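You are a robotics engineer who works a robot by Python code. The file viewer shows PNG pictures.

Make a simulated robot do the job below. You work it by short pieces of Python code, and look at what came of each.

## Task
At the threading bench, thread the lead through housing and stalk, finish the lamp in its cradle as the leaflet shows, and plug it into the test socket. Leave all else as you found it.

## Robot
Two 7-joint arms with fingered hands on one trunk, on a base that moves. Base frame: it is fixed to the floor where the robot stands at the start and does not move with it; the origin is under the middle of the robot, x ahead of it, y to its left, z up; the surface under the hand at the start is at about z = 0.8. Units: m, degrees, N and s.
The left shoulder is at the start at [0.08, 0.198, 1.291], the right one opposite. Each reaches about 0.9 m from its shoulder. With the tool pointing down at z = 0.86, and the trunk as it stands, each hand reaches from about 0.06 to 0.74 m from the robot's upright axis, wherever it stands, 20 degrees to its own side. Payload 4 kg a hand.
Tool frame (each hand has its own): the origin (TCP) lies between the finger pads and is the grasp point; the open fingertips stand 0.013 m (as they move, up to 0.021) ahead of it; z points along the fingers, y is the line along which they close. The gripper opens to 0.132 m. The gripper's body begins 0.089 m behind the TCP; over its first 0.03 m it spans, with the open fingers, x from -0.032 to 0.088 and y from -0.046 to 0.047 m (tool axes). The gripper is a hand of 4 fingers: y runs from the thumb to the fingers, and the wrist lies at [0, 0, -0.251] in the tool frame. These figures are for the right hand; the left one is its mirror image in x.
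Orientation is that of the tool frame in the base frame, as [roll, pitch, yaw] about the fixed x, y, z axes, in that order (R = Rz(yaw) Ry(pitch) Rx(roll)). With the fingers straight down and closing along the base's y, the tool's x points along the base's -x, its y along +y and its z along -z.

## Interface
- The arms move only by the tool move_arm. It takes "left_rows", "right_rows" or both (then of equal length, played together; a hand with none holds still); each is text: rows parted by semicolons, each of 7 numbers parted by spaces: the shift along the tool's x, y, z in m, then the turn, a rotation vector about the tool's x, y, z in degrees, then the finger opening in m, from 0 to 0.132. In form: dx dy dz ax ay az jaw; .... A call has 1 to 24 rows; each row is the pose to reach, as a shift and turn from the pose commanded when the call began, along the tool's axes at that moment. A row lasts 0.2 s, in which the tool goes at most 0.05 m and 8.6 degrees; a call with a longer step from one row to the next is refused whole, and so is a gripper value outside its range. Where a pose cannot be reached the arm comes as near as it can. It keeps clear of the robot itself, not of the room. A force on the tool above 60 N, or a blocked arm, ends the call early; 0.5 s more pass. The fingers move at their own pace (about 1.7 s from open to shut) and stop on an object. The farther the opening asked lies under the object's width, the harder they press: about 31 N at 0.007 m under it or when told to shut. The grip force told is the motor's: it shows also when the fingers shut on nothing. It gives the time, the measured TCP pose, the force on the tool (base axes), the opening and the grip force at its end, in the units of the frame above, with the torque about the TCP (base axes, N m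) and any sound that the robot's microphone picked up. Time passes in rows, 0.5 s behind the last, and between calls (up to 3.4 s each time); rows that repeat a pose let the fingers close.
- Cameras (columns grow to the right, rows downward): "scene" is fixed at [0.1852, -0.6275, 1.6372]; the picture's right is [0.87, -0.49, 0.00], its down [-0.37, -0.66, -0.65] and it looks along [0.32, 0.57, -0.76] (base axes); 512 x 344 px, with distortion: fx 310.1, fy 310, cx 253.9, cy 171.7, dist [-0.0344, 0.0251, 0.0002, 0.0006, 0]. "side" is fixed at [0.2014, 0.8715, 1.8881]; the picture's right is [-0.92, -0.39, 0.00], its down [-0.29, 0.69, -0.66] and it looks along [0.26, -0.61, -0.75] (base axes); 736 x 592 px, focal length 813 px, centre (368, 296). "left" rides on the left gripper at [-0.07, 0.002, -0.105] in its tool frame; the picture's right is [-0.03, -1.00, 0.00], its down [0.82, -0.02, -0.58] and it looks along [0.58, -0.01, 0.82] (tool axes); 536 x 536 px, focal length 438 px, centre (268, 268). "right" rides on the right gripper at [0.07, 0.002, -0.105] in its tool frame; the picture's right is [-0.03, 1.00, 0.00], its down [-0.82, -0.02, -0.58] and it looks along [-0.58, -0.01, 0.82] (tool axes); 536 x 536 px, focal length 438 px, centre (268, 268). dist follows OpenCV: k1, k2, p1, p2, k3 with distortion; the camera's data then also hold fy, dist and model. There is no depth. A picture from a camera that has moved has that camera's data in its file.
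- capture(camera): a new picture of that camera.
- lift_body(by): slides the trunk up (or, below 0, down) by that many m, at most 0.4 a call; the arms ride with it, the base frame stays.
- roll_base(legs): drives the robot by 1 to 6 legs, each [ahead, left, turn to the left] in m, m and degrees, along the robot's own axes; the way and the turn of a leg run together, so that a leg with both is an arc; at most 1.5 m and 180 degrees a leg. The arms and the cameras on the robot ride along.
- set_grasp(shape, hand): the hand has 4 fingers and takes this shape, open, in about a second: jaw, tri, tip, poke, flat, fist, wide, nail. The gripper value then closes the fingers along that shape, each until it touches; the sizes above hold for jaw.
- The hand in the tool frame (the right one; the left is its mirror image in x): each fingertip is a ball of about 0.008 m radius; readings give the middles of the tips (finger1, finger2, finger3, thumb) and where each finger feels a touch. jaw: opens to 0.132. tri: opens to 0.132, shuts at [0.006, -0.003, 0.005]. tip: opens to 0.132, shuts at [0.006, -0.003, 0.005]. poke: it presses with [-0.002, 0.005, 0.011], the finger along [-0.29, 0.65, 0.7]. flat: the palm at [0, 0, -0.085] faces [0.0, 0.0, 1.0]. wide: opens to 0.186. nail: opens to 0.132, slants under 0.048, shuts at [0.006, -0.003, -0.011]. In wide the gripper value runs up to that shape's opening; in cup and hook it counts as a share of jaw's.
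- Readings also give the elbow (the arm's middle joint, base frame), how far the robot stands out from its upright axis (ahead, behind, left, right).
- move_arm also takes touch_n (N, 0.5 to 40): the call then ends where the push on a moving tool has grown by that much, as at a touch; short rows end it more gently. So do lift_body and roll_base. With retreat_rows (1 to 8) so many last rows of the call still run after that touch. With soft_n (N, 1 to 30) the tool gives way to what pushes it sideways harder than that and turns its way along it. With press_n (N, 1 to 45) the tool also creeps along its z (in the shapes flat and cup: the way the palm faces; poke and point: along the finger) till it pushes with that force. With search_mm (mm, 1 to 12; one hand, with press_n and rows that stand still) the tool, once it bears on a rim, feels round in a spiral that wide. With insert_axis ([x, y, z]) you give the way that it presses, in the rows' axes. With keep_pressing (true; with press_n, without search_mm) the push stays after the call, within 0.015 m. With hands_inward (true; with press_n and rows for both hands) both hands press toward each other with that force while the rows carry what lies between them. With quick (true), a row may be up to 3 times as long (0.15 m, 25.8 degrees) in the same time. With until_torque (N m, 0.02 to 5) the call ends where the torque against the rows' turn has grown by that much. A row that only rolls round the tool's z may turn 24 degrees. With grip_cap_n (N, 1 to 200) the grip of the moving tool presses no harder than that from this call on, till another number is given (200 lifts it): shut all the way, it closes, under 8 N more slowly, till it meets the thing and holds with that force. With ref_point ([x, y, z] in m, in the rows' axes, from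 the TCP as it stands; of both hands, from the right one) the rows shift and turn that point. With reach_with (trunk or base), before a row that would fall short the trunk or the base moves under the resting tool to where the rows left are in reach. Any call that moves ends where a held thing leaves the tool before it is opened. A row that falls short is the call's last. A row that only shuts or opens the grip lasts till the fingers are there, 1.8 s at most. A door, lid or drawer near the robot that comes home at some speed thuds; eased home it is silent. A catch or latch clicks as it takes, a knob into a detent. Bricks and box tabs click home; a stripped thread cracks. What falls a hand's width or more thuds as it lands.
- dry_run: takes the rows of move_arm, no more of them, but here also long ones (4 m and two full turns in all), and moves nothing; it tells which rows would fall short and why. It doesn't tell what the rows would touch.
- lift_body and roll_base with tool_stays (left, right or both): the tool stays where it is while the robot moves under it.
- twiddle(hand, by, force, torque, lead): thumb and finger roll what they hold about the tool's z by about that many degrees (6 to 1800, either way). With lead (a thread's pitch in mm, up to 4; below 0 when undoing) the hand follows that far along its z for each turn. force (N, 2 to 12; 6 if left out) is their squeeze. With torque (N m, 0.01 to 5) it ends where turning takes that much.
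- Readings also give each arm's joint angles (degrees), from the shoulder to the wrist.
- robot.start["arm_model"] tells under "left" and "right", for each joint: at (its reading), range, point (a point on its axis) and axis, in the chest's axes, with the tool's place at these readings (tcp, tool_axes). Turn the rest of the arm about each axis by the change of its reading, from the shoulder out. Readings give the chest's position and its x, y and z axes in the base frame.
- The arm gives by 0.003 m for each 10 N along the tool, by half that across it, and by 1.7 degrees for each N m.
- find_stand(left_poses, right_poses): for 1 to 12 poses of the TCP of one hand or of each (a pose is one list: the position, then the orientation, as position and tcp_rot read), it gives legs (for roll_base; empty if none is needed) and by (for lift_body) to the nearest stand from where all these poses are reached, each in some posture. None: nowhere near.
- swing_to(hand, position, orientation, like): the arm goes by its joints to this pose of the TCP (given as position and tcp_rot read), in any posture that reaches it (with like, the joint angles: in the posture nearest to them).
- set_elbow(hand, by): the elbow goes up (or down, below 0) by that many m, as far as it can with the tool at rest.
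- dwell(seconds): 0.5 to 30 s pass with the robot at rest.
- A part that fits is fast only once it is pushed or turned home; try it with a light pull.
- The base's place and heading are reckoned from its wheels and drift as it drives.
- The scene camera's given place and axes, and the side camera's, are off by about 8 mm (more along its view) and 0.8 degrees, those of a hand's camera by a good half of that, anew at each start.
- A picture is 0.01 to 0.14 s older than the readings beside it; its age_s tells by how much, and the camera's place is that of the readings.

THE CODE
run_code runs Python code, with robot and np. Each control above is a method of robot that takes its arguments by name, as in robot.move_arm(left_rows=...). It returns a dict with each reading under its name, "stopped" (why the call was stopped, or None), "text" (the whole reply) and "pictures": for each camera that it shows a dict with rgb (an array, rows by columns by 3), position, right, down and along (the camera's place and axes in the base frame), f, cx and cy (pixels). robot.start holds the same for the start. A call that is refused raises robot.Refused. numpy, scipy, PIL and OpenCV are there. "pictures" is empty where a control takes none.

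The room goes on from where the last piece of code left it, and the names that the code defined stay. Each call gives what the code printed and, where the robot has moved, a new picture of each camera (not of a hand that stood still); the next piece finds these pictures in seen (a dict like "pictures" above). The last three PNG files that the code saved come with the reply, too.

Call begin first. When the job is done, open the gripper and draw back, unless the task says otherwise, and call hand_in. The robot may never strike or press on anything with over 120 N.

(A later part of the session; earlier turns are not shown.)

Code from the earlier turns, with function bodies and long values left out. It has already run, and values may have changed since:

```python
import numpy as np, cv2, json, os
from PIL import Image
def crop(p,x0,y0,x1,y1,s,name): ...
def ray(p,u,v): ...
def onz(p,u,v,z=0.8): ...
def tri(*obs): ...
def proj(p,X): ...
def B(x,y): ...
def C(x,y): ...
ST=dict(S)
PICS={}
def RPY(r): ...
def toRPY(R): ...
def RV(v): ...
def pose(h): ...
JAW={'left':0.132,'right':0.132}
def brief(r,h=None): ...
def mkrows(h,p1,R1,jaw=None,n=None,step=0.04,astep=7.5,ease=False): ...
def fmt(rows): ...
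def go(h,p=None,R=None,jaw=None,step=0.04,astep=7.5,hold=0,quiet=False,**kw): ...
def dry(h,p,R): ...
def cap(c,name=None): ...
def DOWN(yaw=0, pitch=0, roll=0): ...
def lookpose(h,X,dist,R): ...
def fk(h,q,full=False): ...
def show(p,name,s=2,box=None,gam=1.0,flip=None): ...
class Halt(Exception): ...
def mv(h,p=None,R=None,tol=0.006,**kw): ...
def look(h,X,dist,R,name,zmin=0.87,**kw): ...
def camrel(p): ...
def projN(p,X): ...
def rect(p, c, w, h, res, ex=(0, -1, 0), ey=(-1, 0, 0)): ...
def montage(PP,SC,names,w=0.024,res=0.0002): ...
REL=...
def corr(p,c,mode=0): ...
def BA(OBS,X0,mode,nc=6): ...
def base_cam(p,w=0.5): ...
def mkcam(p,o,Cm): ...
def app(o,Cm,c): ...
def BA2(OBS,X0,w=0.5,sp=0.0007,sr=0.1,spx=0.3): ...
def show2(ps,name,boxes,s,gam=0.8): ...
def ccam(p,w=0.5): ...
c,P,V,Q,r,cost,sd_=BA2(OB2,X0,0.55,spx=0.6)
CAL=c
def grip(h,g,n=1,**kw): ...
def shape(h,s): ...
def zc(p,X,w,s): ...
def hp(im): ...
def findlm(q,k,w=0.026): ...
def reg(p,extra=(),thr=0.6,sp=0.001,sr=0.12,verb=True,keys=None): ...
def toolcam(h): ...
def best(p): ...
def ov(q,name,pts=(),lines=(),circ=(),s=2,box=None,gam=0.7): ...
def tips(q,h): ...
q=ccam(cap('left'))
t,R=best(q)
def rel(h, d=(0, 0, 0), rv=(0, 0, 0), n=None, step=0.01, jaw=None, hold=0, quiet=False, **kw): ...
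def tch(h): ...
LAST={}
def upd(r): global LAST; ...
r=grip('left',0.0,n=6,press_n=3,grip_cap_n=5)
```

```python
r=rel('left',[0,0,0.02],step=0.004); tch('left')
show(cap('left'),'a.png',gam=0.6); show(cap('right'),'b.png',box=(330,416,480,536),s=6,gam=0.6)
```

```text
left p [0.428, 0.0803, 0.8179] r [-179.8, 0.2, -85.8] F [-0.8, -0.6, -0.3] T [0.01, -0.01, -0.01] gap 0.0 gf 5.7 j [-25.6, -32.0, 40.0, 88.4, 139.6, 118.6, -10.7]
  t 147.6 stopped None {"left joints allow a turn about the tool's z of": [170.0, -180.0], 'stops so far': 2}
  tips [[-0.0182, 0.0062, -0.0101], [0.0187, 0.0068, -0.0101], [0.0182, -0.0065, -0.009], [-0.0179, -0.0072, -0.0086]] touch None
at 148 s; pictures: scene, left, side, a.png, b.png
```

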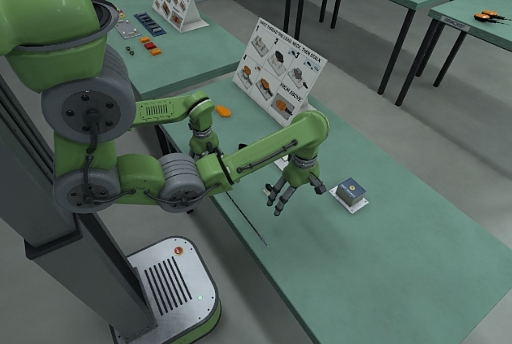

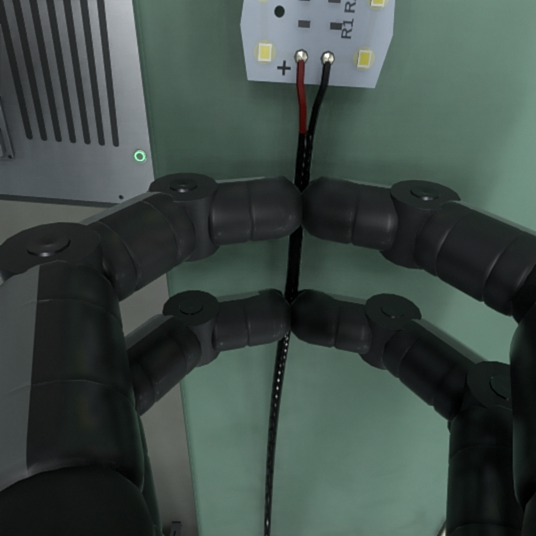

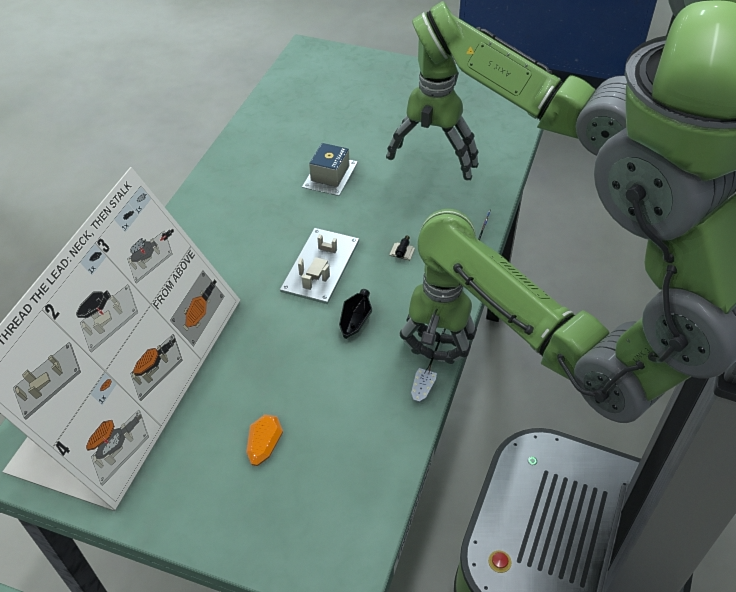

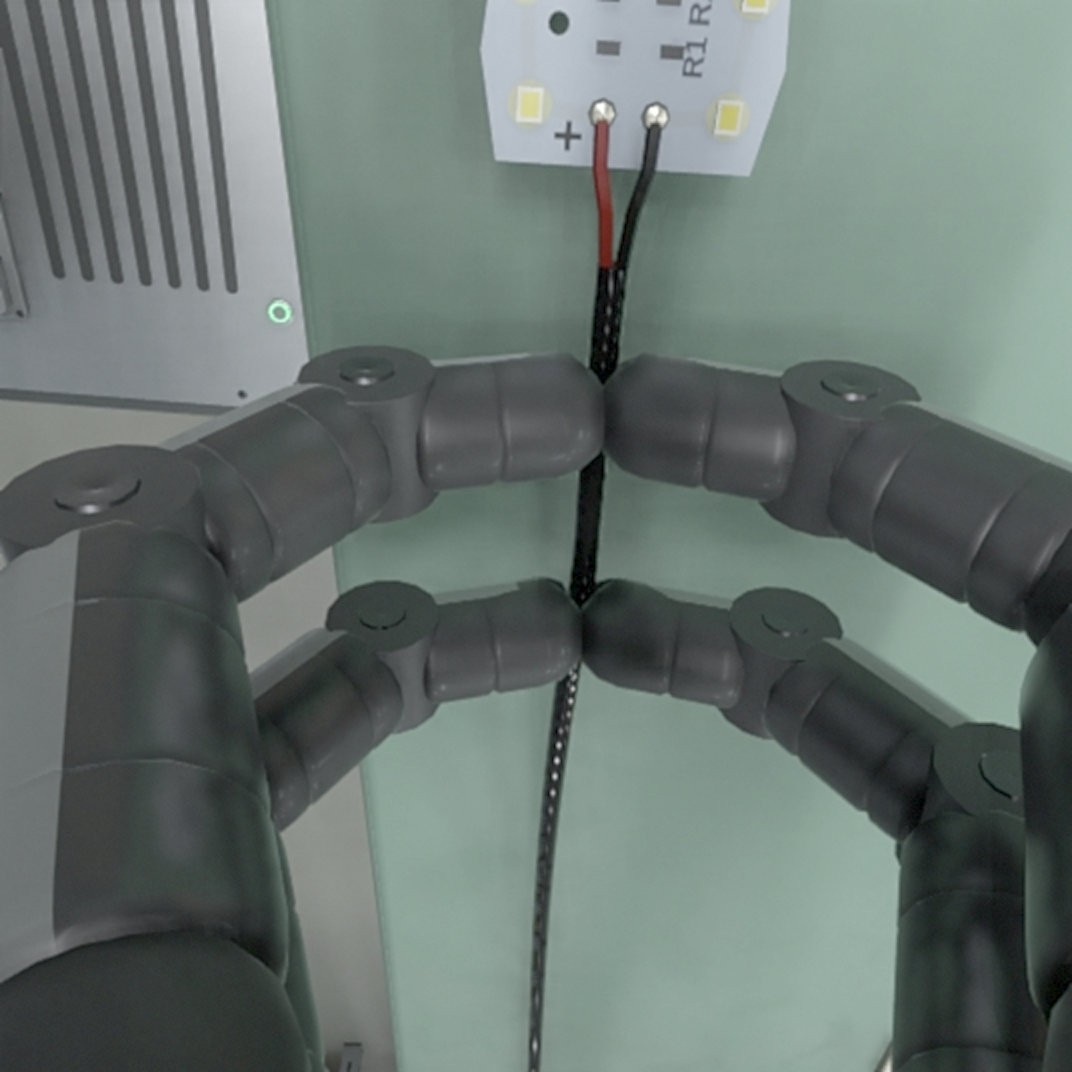

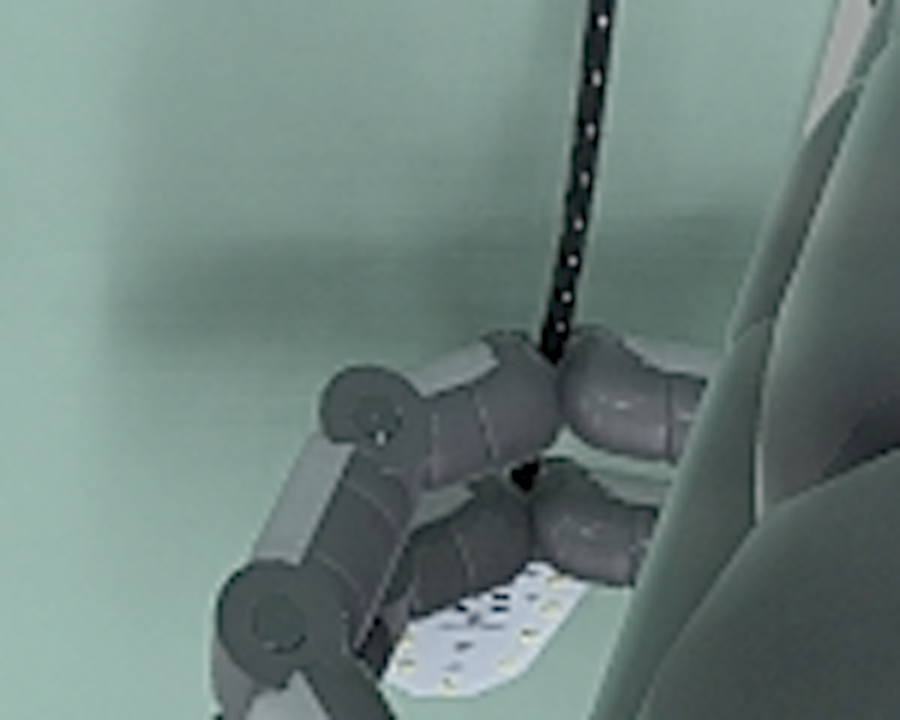

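```python
r=grip('left',0.0,n=3,grip_cap_n=10); brief(r,'left'); tch('left')
r=rel('left',[0.005,0.06,0.0],step=0.008); tch('left')
show(cap('left'),'a.png',gam=0.6)
```

```text
left p [0.4279, 0.0803, 0.8177] r [-179.9, 0.2, -85.8] F [0.3, -0.3, -0.6] T [0.0, 0.02, -0.03] gap 0.0 gf 9.9 j [-25.6, -32.0, 40.0, 88.3, 139.6, 118.6, -10.7]
  t 148.3 stopped None {'left_mean force': [0.07, -0.27, -0.2], 'right_mean force': [0.08, -0.12, 0.11], "left joints allow a turn about the tool's z of": [170.0, -180.0], 'stops so far': 2}
  tips [[-0.0182, 0.0062, -0.0101], [0.0187, 0.0068, -0.0101], [0.0172, -0.0075, -0.0102], [-0.0179, -0.0072, -0.0086]] touch None
left p [0.4334, 0.1392, 0.8173] r [-179.7, 0.4, -85.8] F [-0.6, 0.0, 0.1] T [0.02, 0.0, -0.02] gap 0.0 gf 9.9 j [-13.7, -35.4, 41.0, 90.2, 140.0, 117.5, -22.1]
  t 150.4 stopped None {"left joints allow a turn about the tool's z of": [150.0, -200.0], 'stops so far': 2}
  tips [[-0.0182, 0.0062, -0.0101], [0.0187, 0.0068, -0.0101], [0.0172, -0.0075, -0.0102], [-0.0179, -0.0072, -0.0086]] touch None
at 151 s; pictures: scene, left, side, a.png
```

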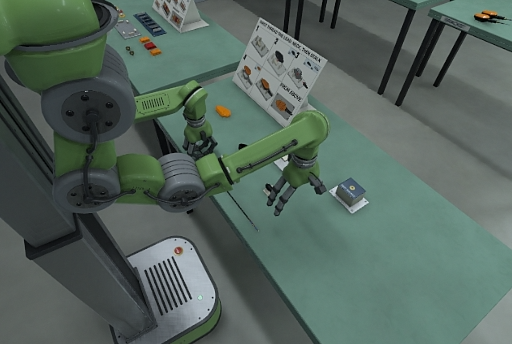

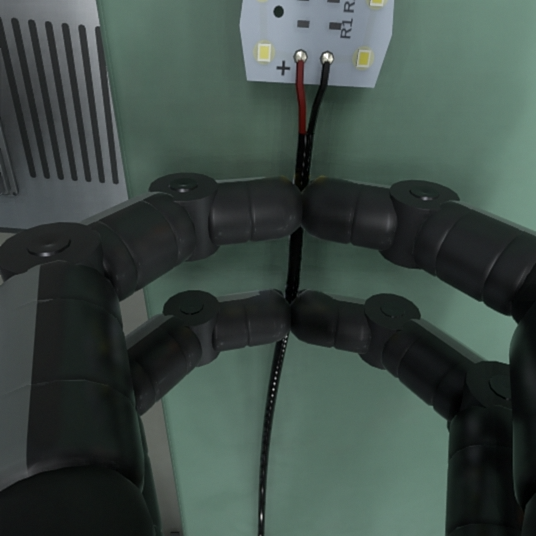

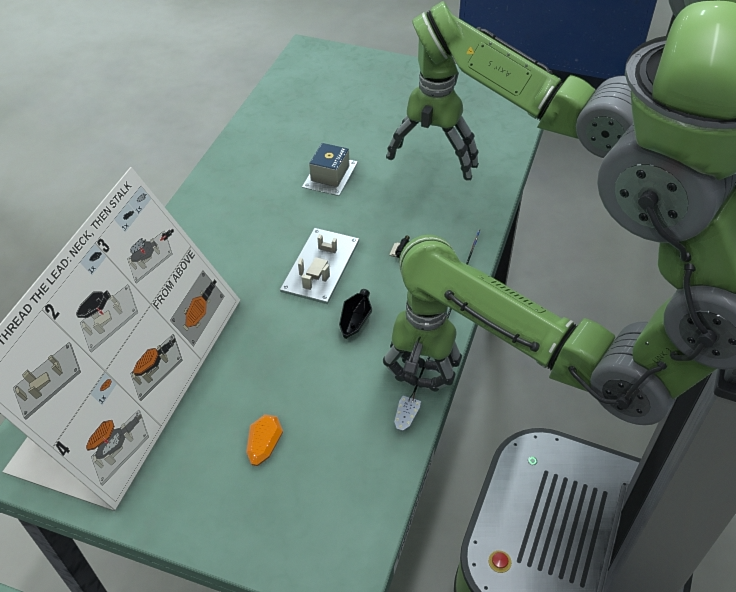

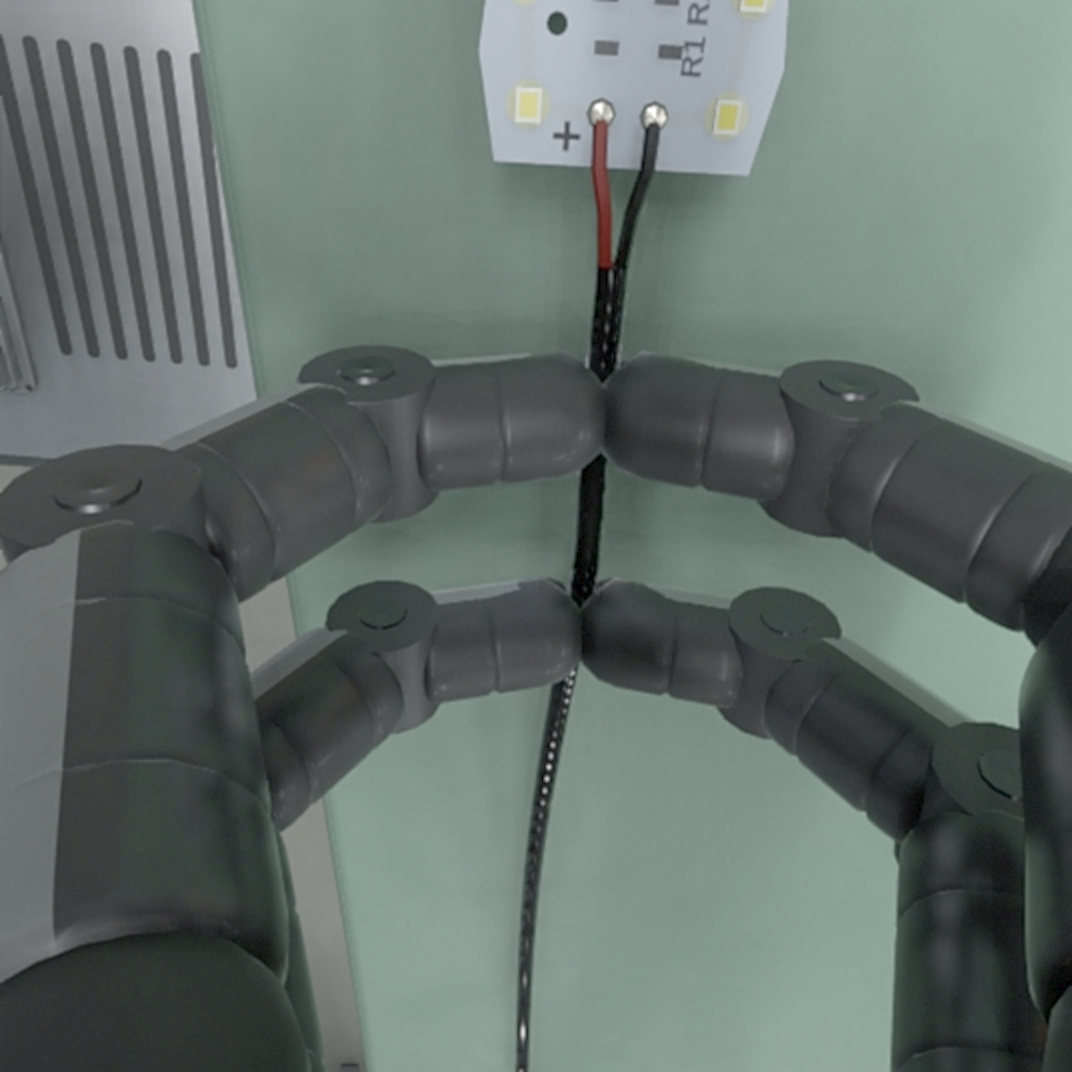

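```python
mv('left',[0.48,0.22,0.817],DOWN(88,0),step=0.012)
mv('left',[0.505,0.39,0.812],DOWN(92,0),step=0.012)
show(cap('left'),'a.png',gam=0.6)
```

```text
at 156 s; pictures: scene, left, side, a.png
```

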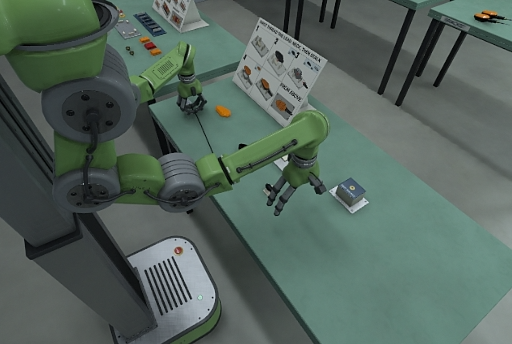

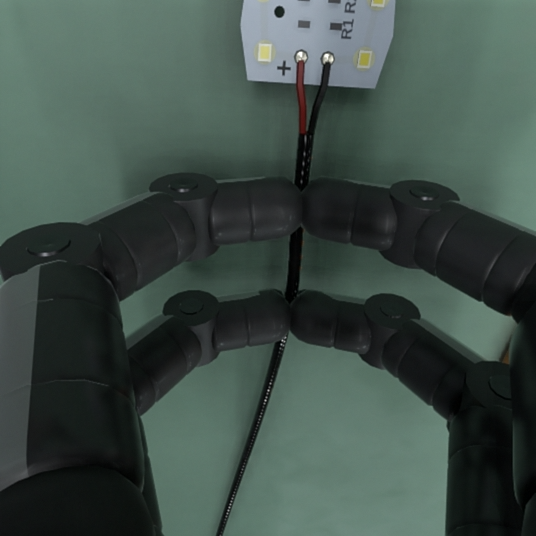

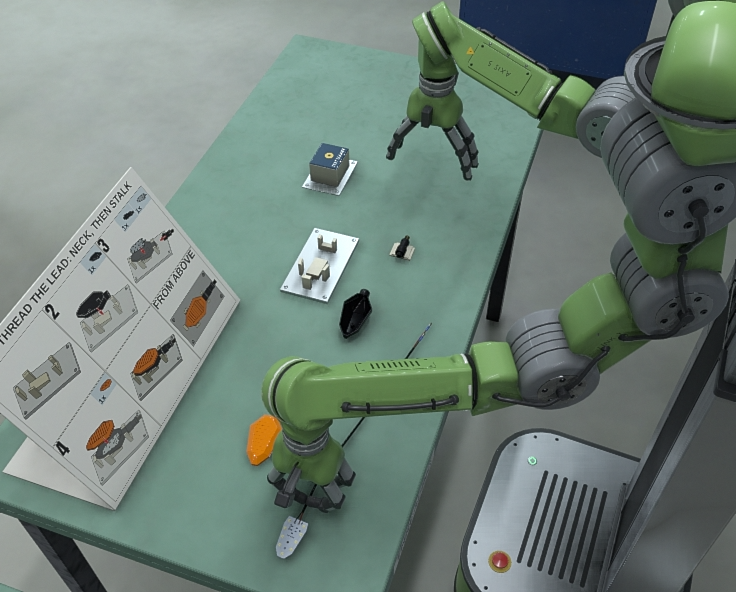

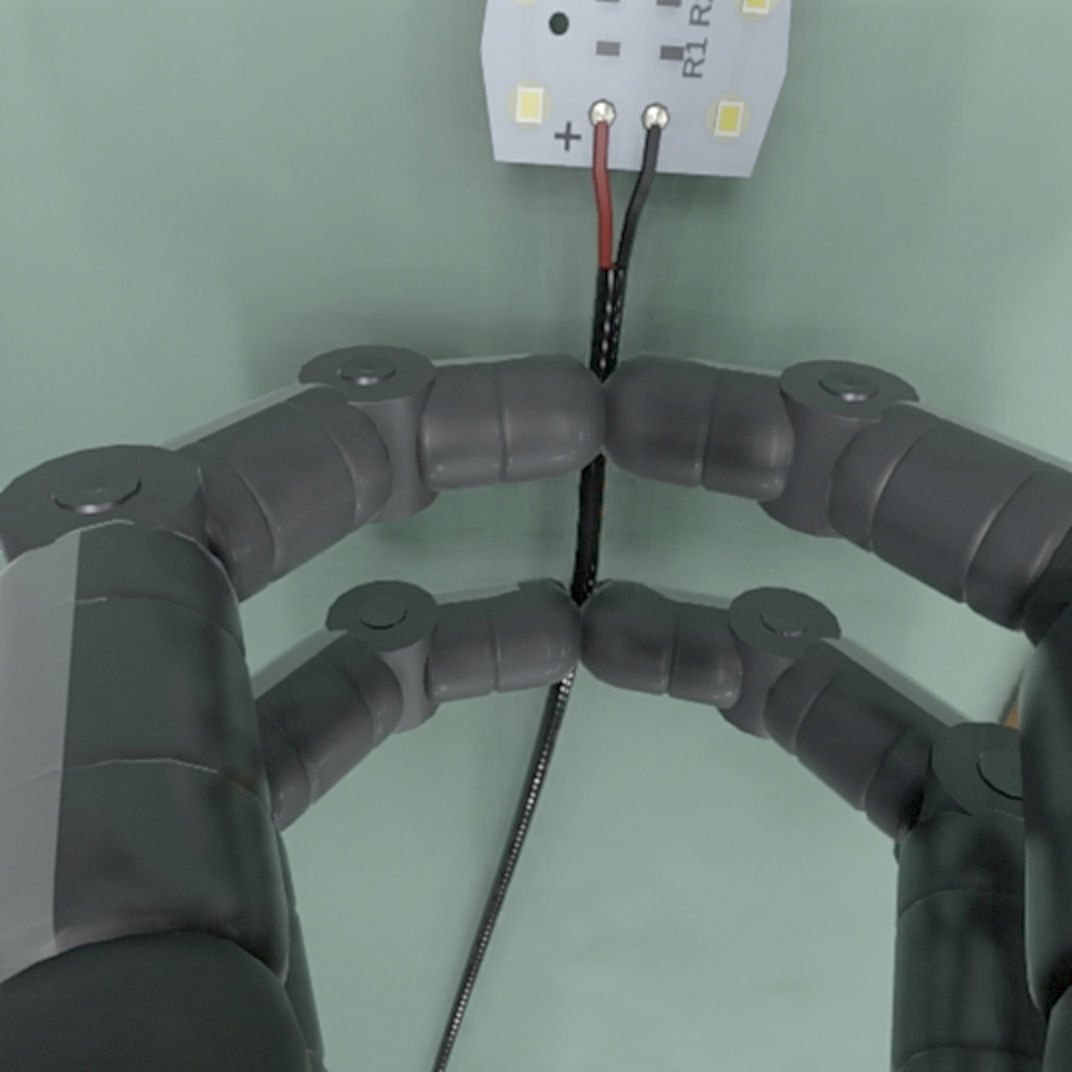

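```python
mv('left',[0.505,0.392,0.8005],DOWN(90,0),step=0.004)
grip('left',0.018)
mv('left',[0.505,0.39,0.86],None,step=0.015)
mv('left',[0.455,0.11,0.86],DOWN(84,0))
grip('left',0.04)
q=ccam(cap('left','T0')); show(q,'a.png')
```

```text
at 163 s; pictures: scene, left, side, a.png
```

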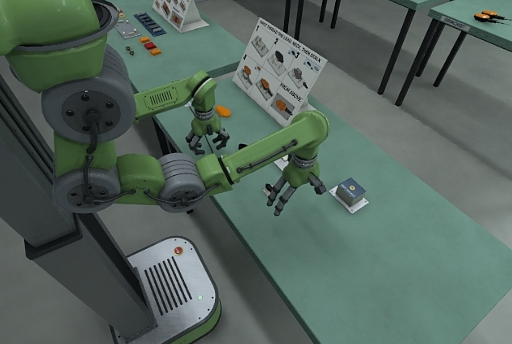

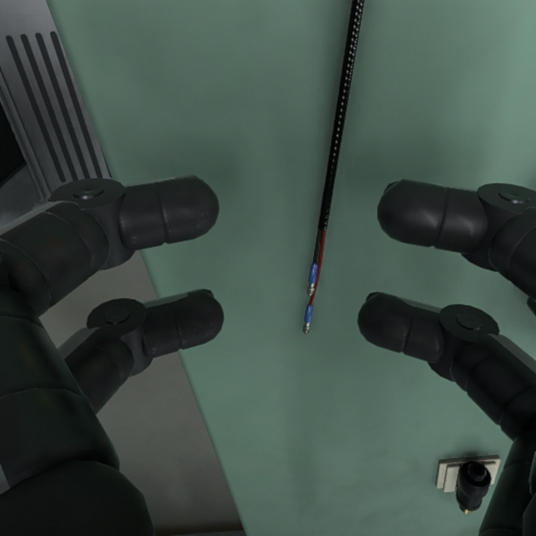

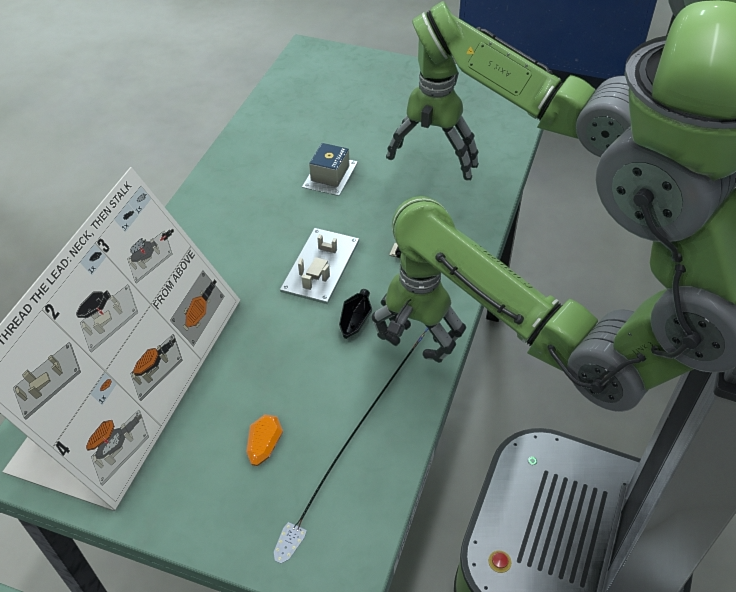

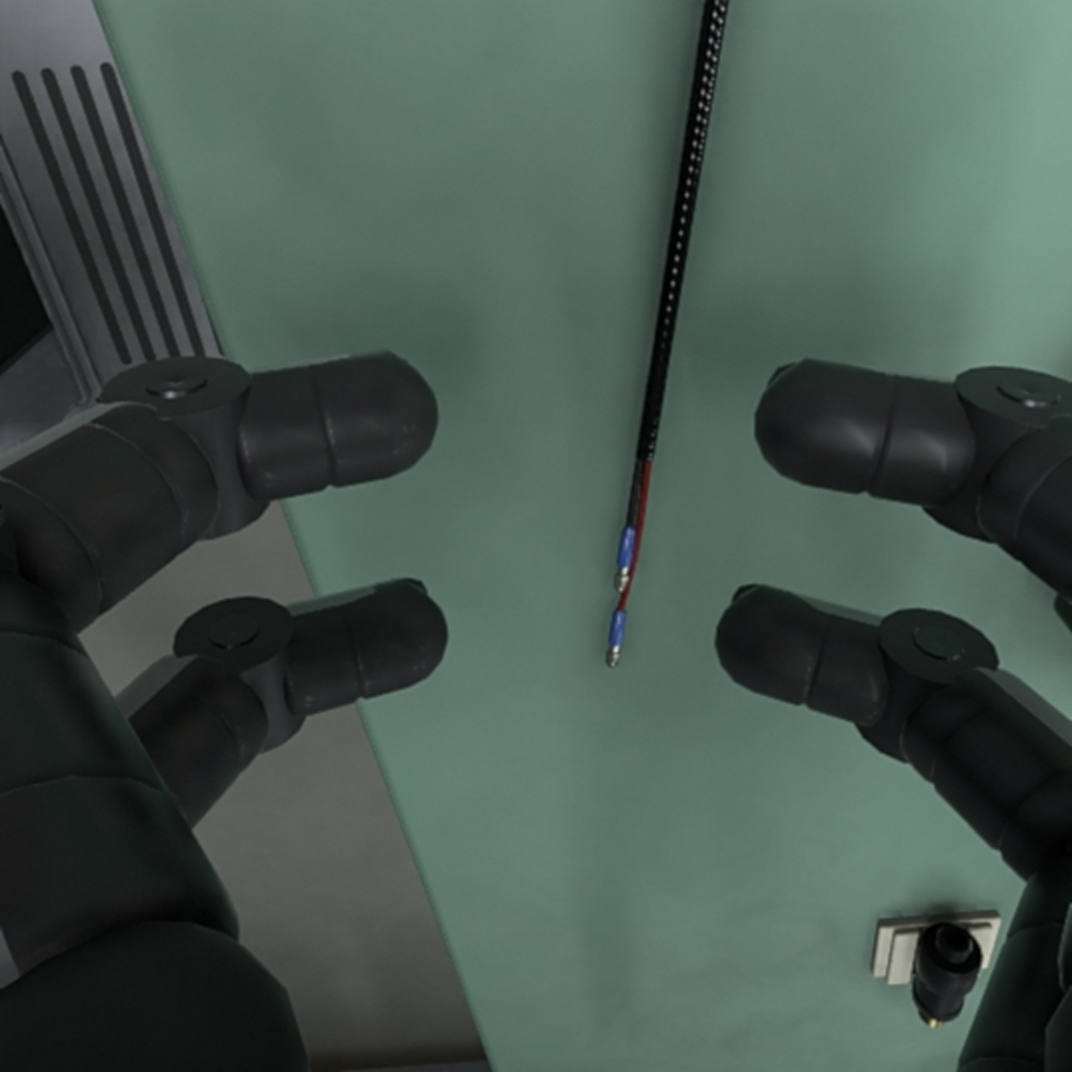

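```python
ZT=0.7995
pts=np.array([onz(q,x/2,y/2,ZT+0.002) for x,y in [(611,668),(646,460),(667,320),(691,170),(716,5)]]); s_=np.r_[0,np.cumsum(np.linalg.norm(np.diff(pts,axis=0),axis=1))]; print(pts,s_)
def along(pts,s):
    s_=np.r_[0,np.cumsum(np.linalg.norm(np.diff(pts,axis=0),axis=1))]; return np.array([np.interp(s,s_,pts[:,i]) for i in range(3)])
a1,a2=along(pts,0.085),along(pts,0.121); c_=(a1+a2)/2; yaw=np.degrees(np.arctan2(*(a2-a1)[[1,0]])); print(c_,yaw)
grip('left',0.016)
mv('left',[c_[0],c_[1],0.812],DOWN(yaw,0),step=0.015)
q=ccam(cap('left')); t,R=best(q); print(t,toRPY(R))
ov(q,'a.png',lines=[[t+R@[-0.06,0,t[2]-0.8015],t+R@[0.103,0,t[2]-0.8015]]])
```

```text
[[0.4608 0.0193 0.8015]
 [0.47   0.0818 0.8015]
 [0.4742 0.1137 0.8015]
 [0.4782 0.1418 0.8015]
 [0.4815 0.1671 0.8015]] [0.     0.0631 0.0954 0.1236 0.1492]
[0.4753 0.1213 0.8015] 82.11425687530941
[0.4757 0.1196 0.814 ] [179.8159   0.1275 -97.9902]
at 166 s; pictures: scene, left, side, a.png
```

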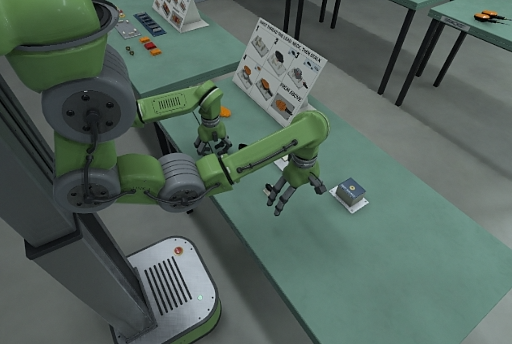

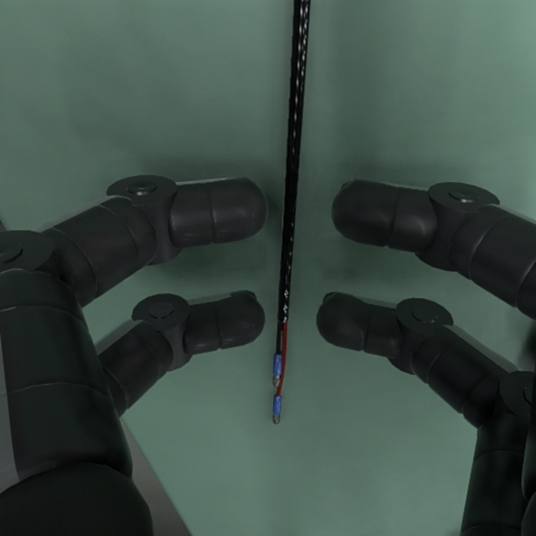

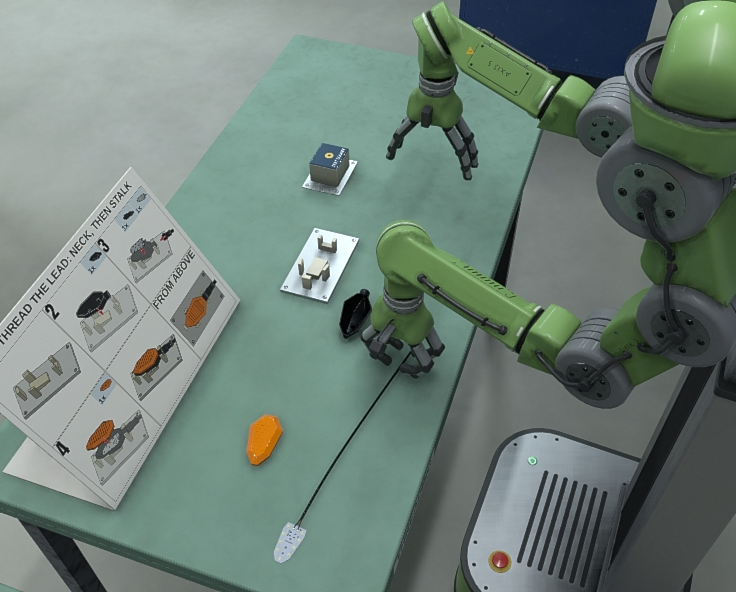

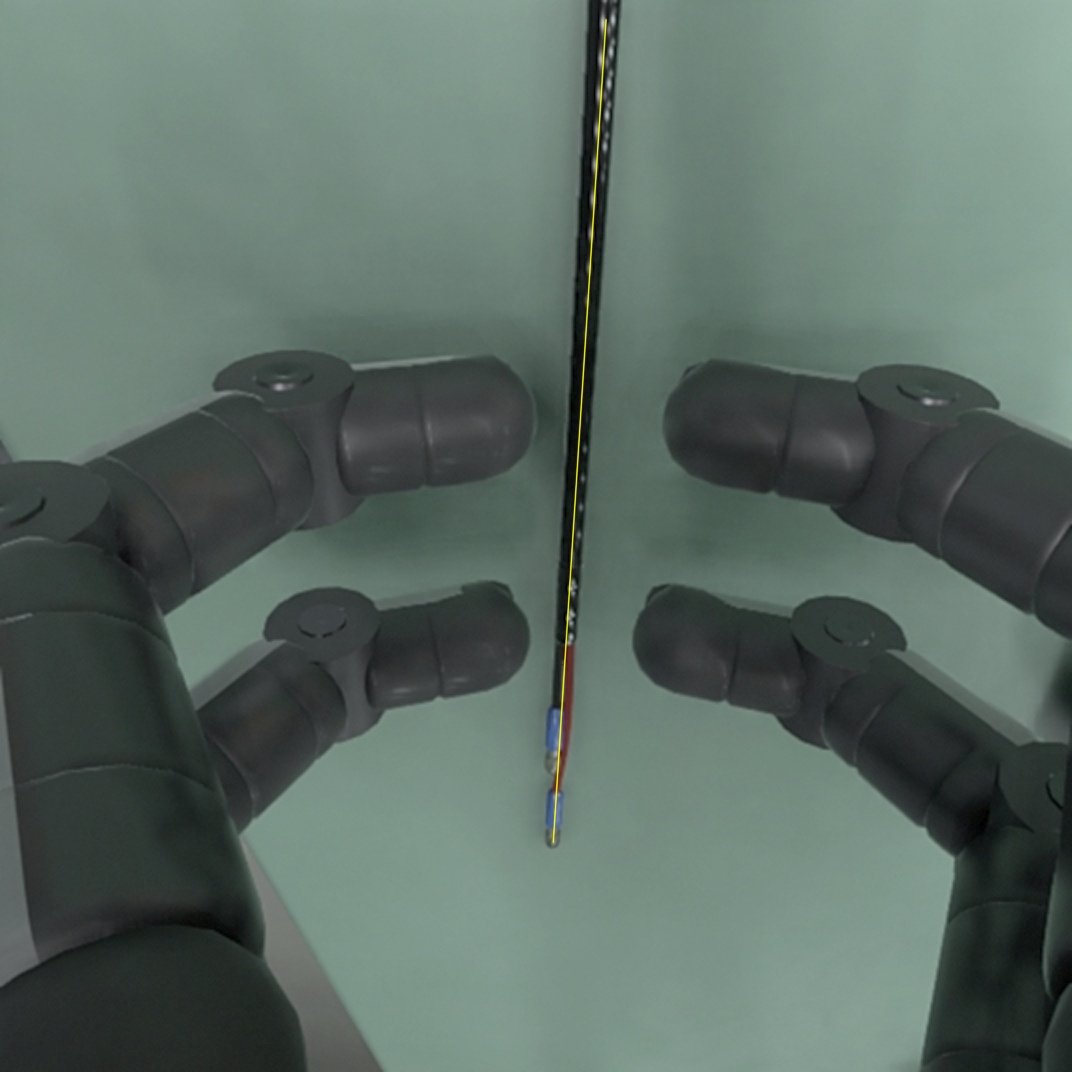

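```python
def nailpick(h,depth=0.022,cap_=5):
    r=rel(h,[0,0,-depth],step=0.002,touch_n=2.5,quiet=True)
    r=grip(h,JAW[h],n=4,press_n=3)
    r=grip(h,0.0,n=6,press_n=3,grip_cap_n=cap_); brief(r,h); tch(h)
nailpick('left')
r=grip('left',0.0,n=2,grip_cap_n=10)
r=rel('left',[0,0,0.04],step=0.005); tch('left')
show(cap('left'),'a.png',gam=0.6)
```

```text
left p [0.4757, 0.1206, 0.7972] r [179.8, 0.1, -98.0] F [0.7, 0.0, 0.1] T [0.0, 0.02, 0.01] gap 0.0156 gf 0.1 j [-14.9, -24.2, 36.3, 81.6, 141.7, 115.0, -31.6]
  t 168.6 stopped stopped in row 11 (left hand): the force on the tool changed by as much as was asked; the commanded pose now lies on the row's line, as far along as the tool got {"left joints allow a turn about the tool's z of": [140.0, -200.0], 'stops so far': 2, 'stopped in row 11 (left hand)': "the force on the tool changed by as much as was asked; the commanded pose now lies on the row's line, as far along as the tool got"}
left p [0.4758, 0.1203, 0.7975] r [179.9, 0.1, -98.0] F [-0.7, -1.0, 1.9] T [-0.02, -0.02, 0.0] gap 0.0 gf 5.4 j [-15.0, -24.1, 36.3, 81.5, 141.6, 115.0, -31.5]
  t 171.1 stopped None {'left_mean force': [-0.3, 0.29, 3.81], 'left_touch': [[-0.0177, 0.0072, -0.0026], [0.023, 0.0029, -0.0043], [0.0222, -0.0004, -0.0033], [-0.0184, -0.0067, -0.0034]], 'right_mean force': [-0.01, 0.0, 0.14], "left joints allow a turn about the tool's z of": [140.0, -200.0], 'stops so far': 2}
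  tips [[-0.0177, 0.0067, -0.0103], [0.0179, 0.0076, -0.0103], [0.0175, -0.0069, -0.0108], [-0.0192, -0.0083, -0.0098]] touch [[-0.0177, 0.0072, -0.0026], [0.023, 0.0029, -0.0043], [0.0222, -0.0004, -0.0033], [-0.0184, -0.0067, -0.0034]]
left p [0.4748, 0.1201, 0.8373] r [179.9, 0.1, -98.0] F [-0.2, 0.5, -0.3] T [-0.06, 0.0, 0.01] gap 0.0 gf 9.9 j [-14.9, -27.3, 42.3, 84.7, 136.6, 124.0, -36.7]
  t 174.0 stopped None {'left_touch': [None, [0.0229, 0.0026, -0.0034], [0.022, -0.0014, -0.0039], None], "left joints allow a turn about the tool's z of": [140.0, -210.0], 'stops so far': 2}
  tips [[-0.0177, 0.0067, -0.0103], [0.0179, 0.0082, -0.0109], [0.0181, -0.0075, -0.0099], [-0.0189, -0.0071, -0.0108]] touch [None, [0.0229, 0.0026, -0.0034], [0.022, -0.0014, -0.0039], None]
at 174 s; pictures: scene, left, side, a.png
```

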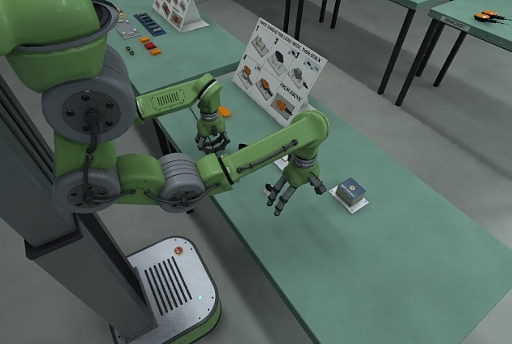

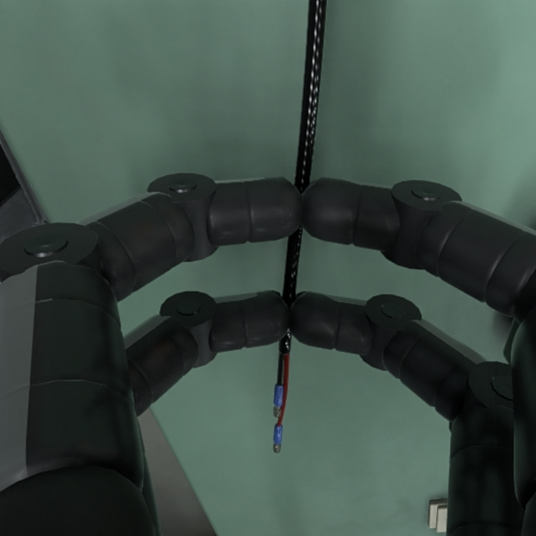

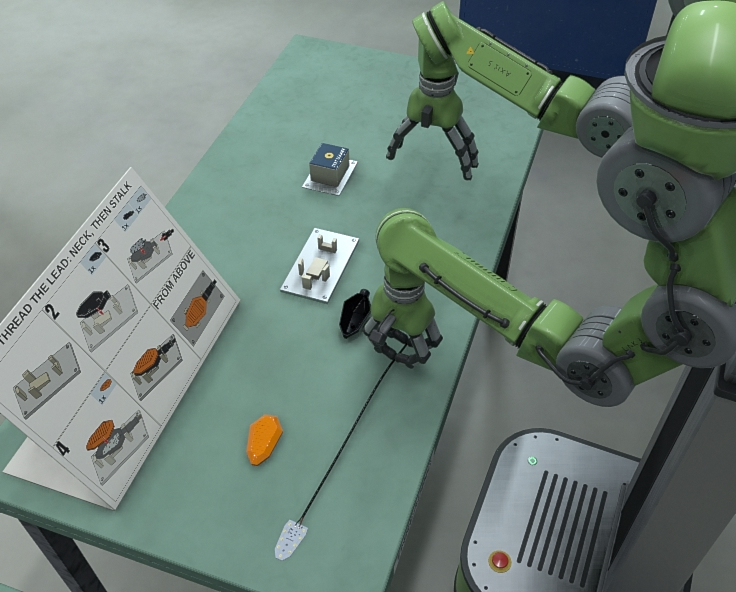

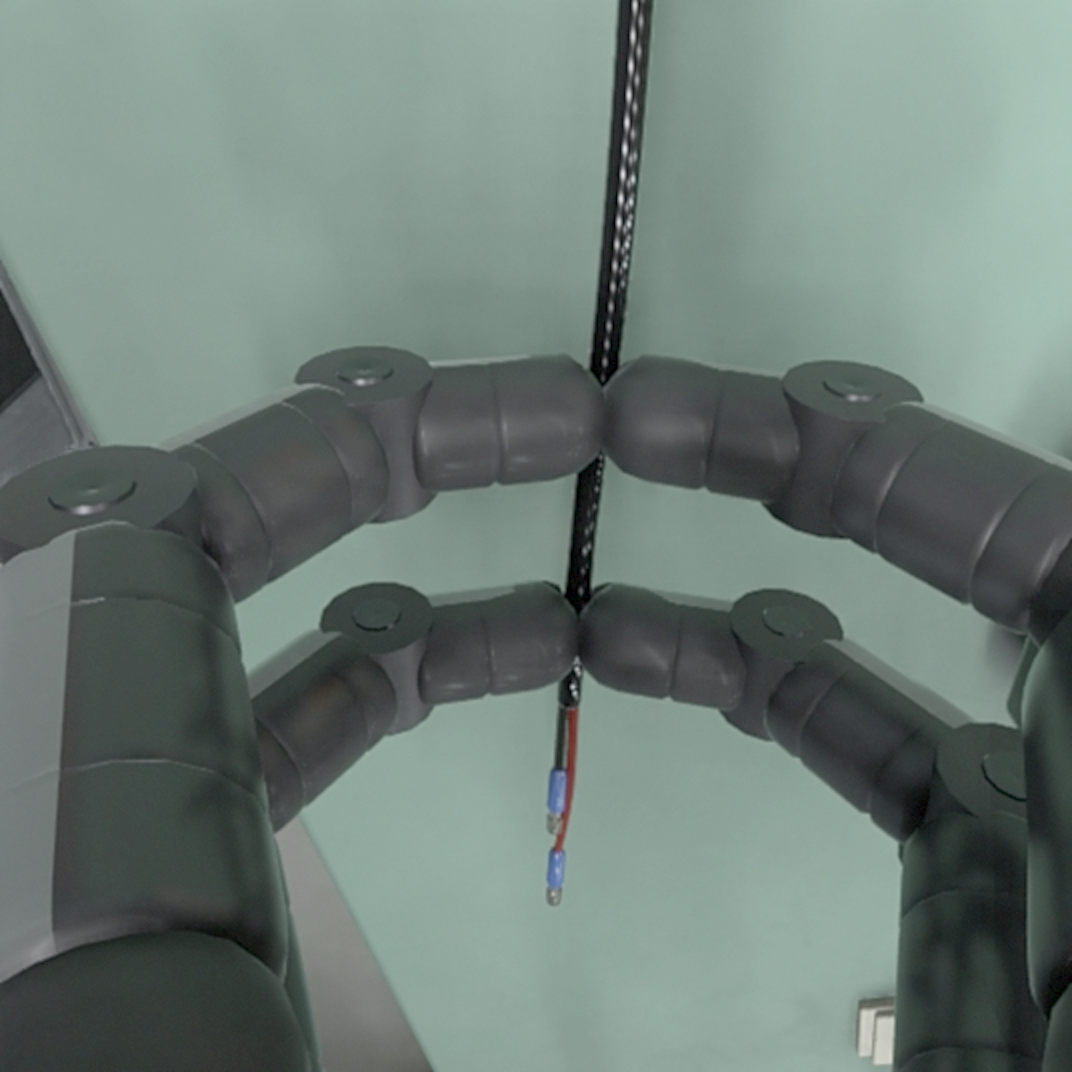

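```python
tc=toolcam('left'); o,d=ray(tc,554/2,904/2)
for L in (0.101,0.103,0.105): print(o+d*(L-o[0])/d[0])
Hn=(P['Hn+']+P['Hn-'])/2; Ht=(P['Ht+']+P['Ht-'])/2
hx=(Hn-Ht)/np.linalg.norm(Hn-Ht); hy=P['Hw+']-P['Hw-']; hy-=hx*(hx@hy); hy/=np.linalg.norm(hy); hz=np.cross(hx,hy); RH0=np.array([hx,hy,hz]).T; print(Hn,RH0,toRPY(RH0))
HL={k:RH0.T@(P[k]-Hn) for k in P if k[0]=='H' or k in('boss','neck','rib+','rib-')}
print({k:(v*1000).round(1) for k,v in HL.items()})
o,d=ray(Q['L5'],627/2,563/2); s=(-0.0015-(o-Hn)@hx)/(d@hx); print('inner hole',RH0.T@(o+s*d-Hn)*1000, 39/2/438*s)
mv('left',[0.49,0.135,0.86],DOWN(88,0),step=0.01)
mv('left',[0.578,0.148,0.855],DOWN(94,0),step=0.01)
look('right',[0.585,0.03,0.825],0.21,DOWN(90,-15),'T1r',zmin=0.85)
ql=reg(cap('left','T1l'),thr=0.47); qr=reg(PICS['T1r'],thr=0.47)
show(ql,'a.png',gam=0.55); show(qr,'b.png',gam=0.55)
```

```text
[ 0.101   0.0002 -0.0041]
[ 0.103   0.0001 -0.0028]
[ 0.105   0.     -0.0016]
[0.5859 0.0263 0.831 ] [[ 0.0713  0.9974 -0.0128]
 [-0.9896  0.0724  0.124 ]
 [ 0.1246  0.0038  0.9922]] [  0.2195  -7.1592 -85.8764]
{'Hw+': array([-23.3,  25.3,  -0.2]), 'Hw-': array([-23.4, -25.5,  -0.2]), 'Hn+': array([ 0.1,  9.6, -0.2]), 'Hn-': array([-0.1, -9.6,  0.2]), 'Hm+': array([-69.4,  17.3,  -0.3]), 'Hm-': array([-68.8, -17.2,  -1.1]), 'Ht+': array([-86.5,   4.5,   0. ]), 'Ht-': array([-86.5,  -4.5,  -0. ]), 'boss': array([-55.1,  -0. , -13. ]), 'neck': array([ 13.6,  -0.1, -11.5]), 'rib+': array([-22.9,  10.5, -12.3]), 'rib-': array([-23. , -10.9, -12.3])}
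inner hole [ -1.5     -0.4655 -10.2341] 0.010520014235626518
T1r [ 0.5836 -0.0358  0.8799] err 0.0043 [-13.2, -8.0, 46.6, 62.6, 153.2, 120.6, -25.3]
reg [('C', 0.66)] shift [ 0.6  0.3 -0.3] rot [ 0.04  0.04 -0.03] res [ 0.1 -0. ]
reg [('A', 0.51)] shift [ 0.9 -0.3  0. ] rot [ 0.01 -0.06  0.  ] res [-0.1 -0. ]
at 179 s; pictures: scene, right, left, side, a.png, b.png
```

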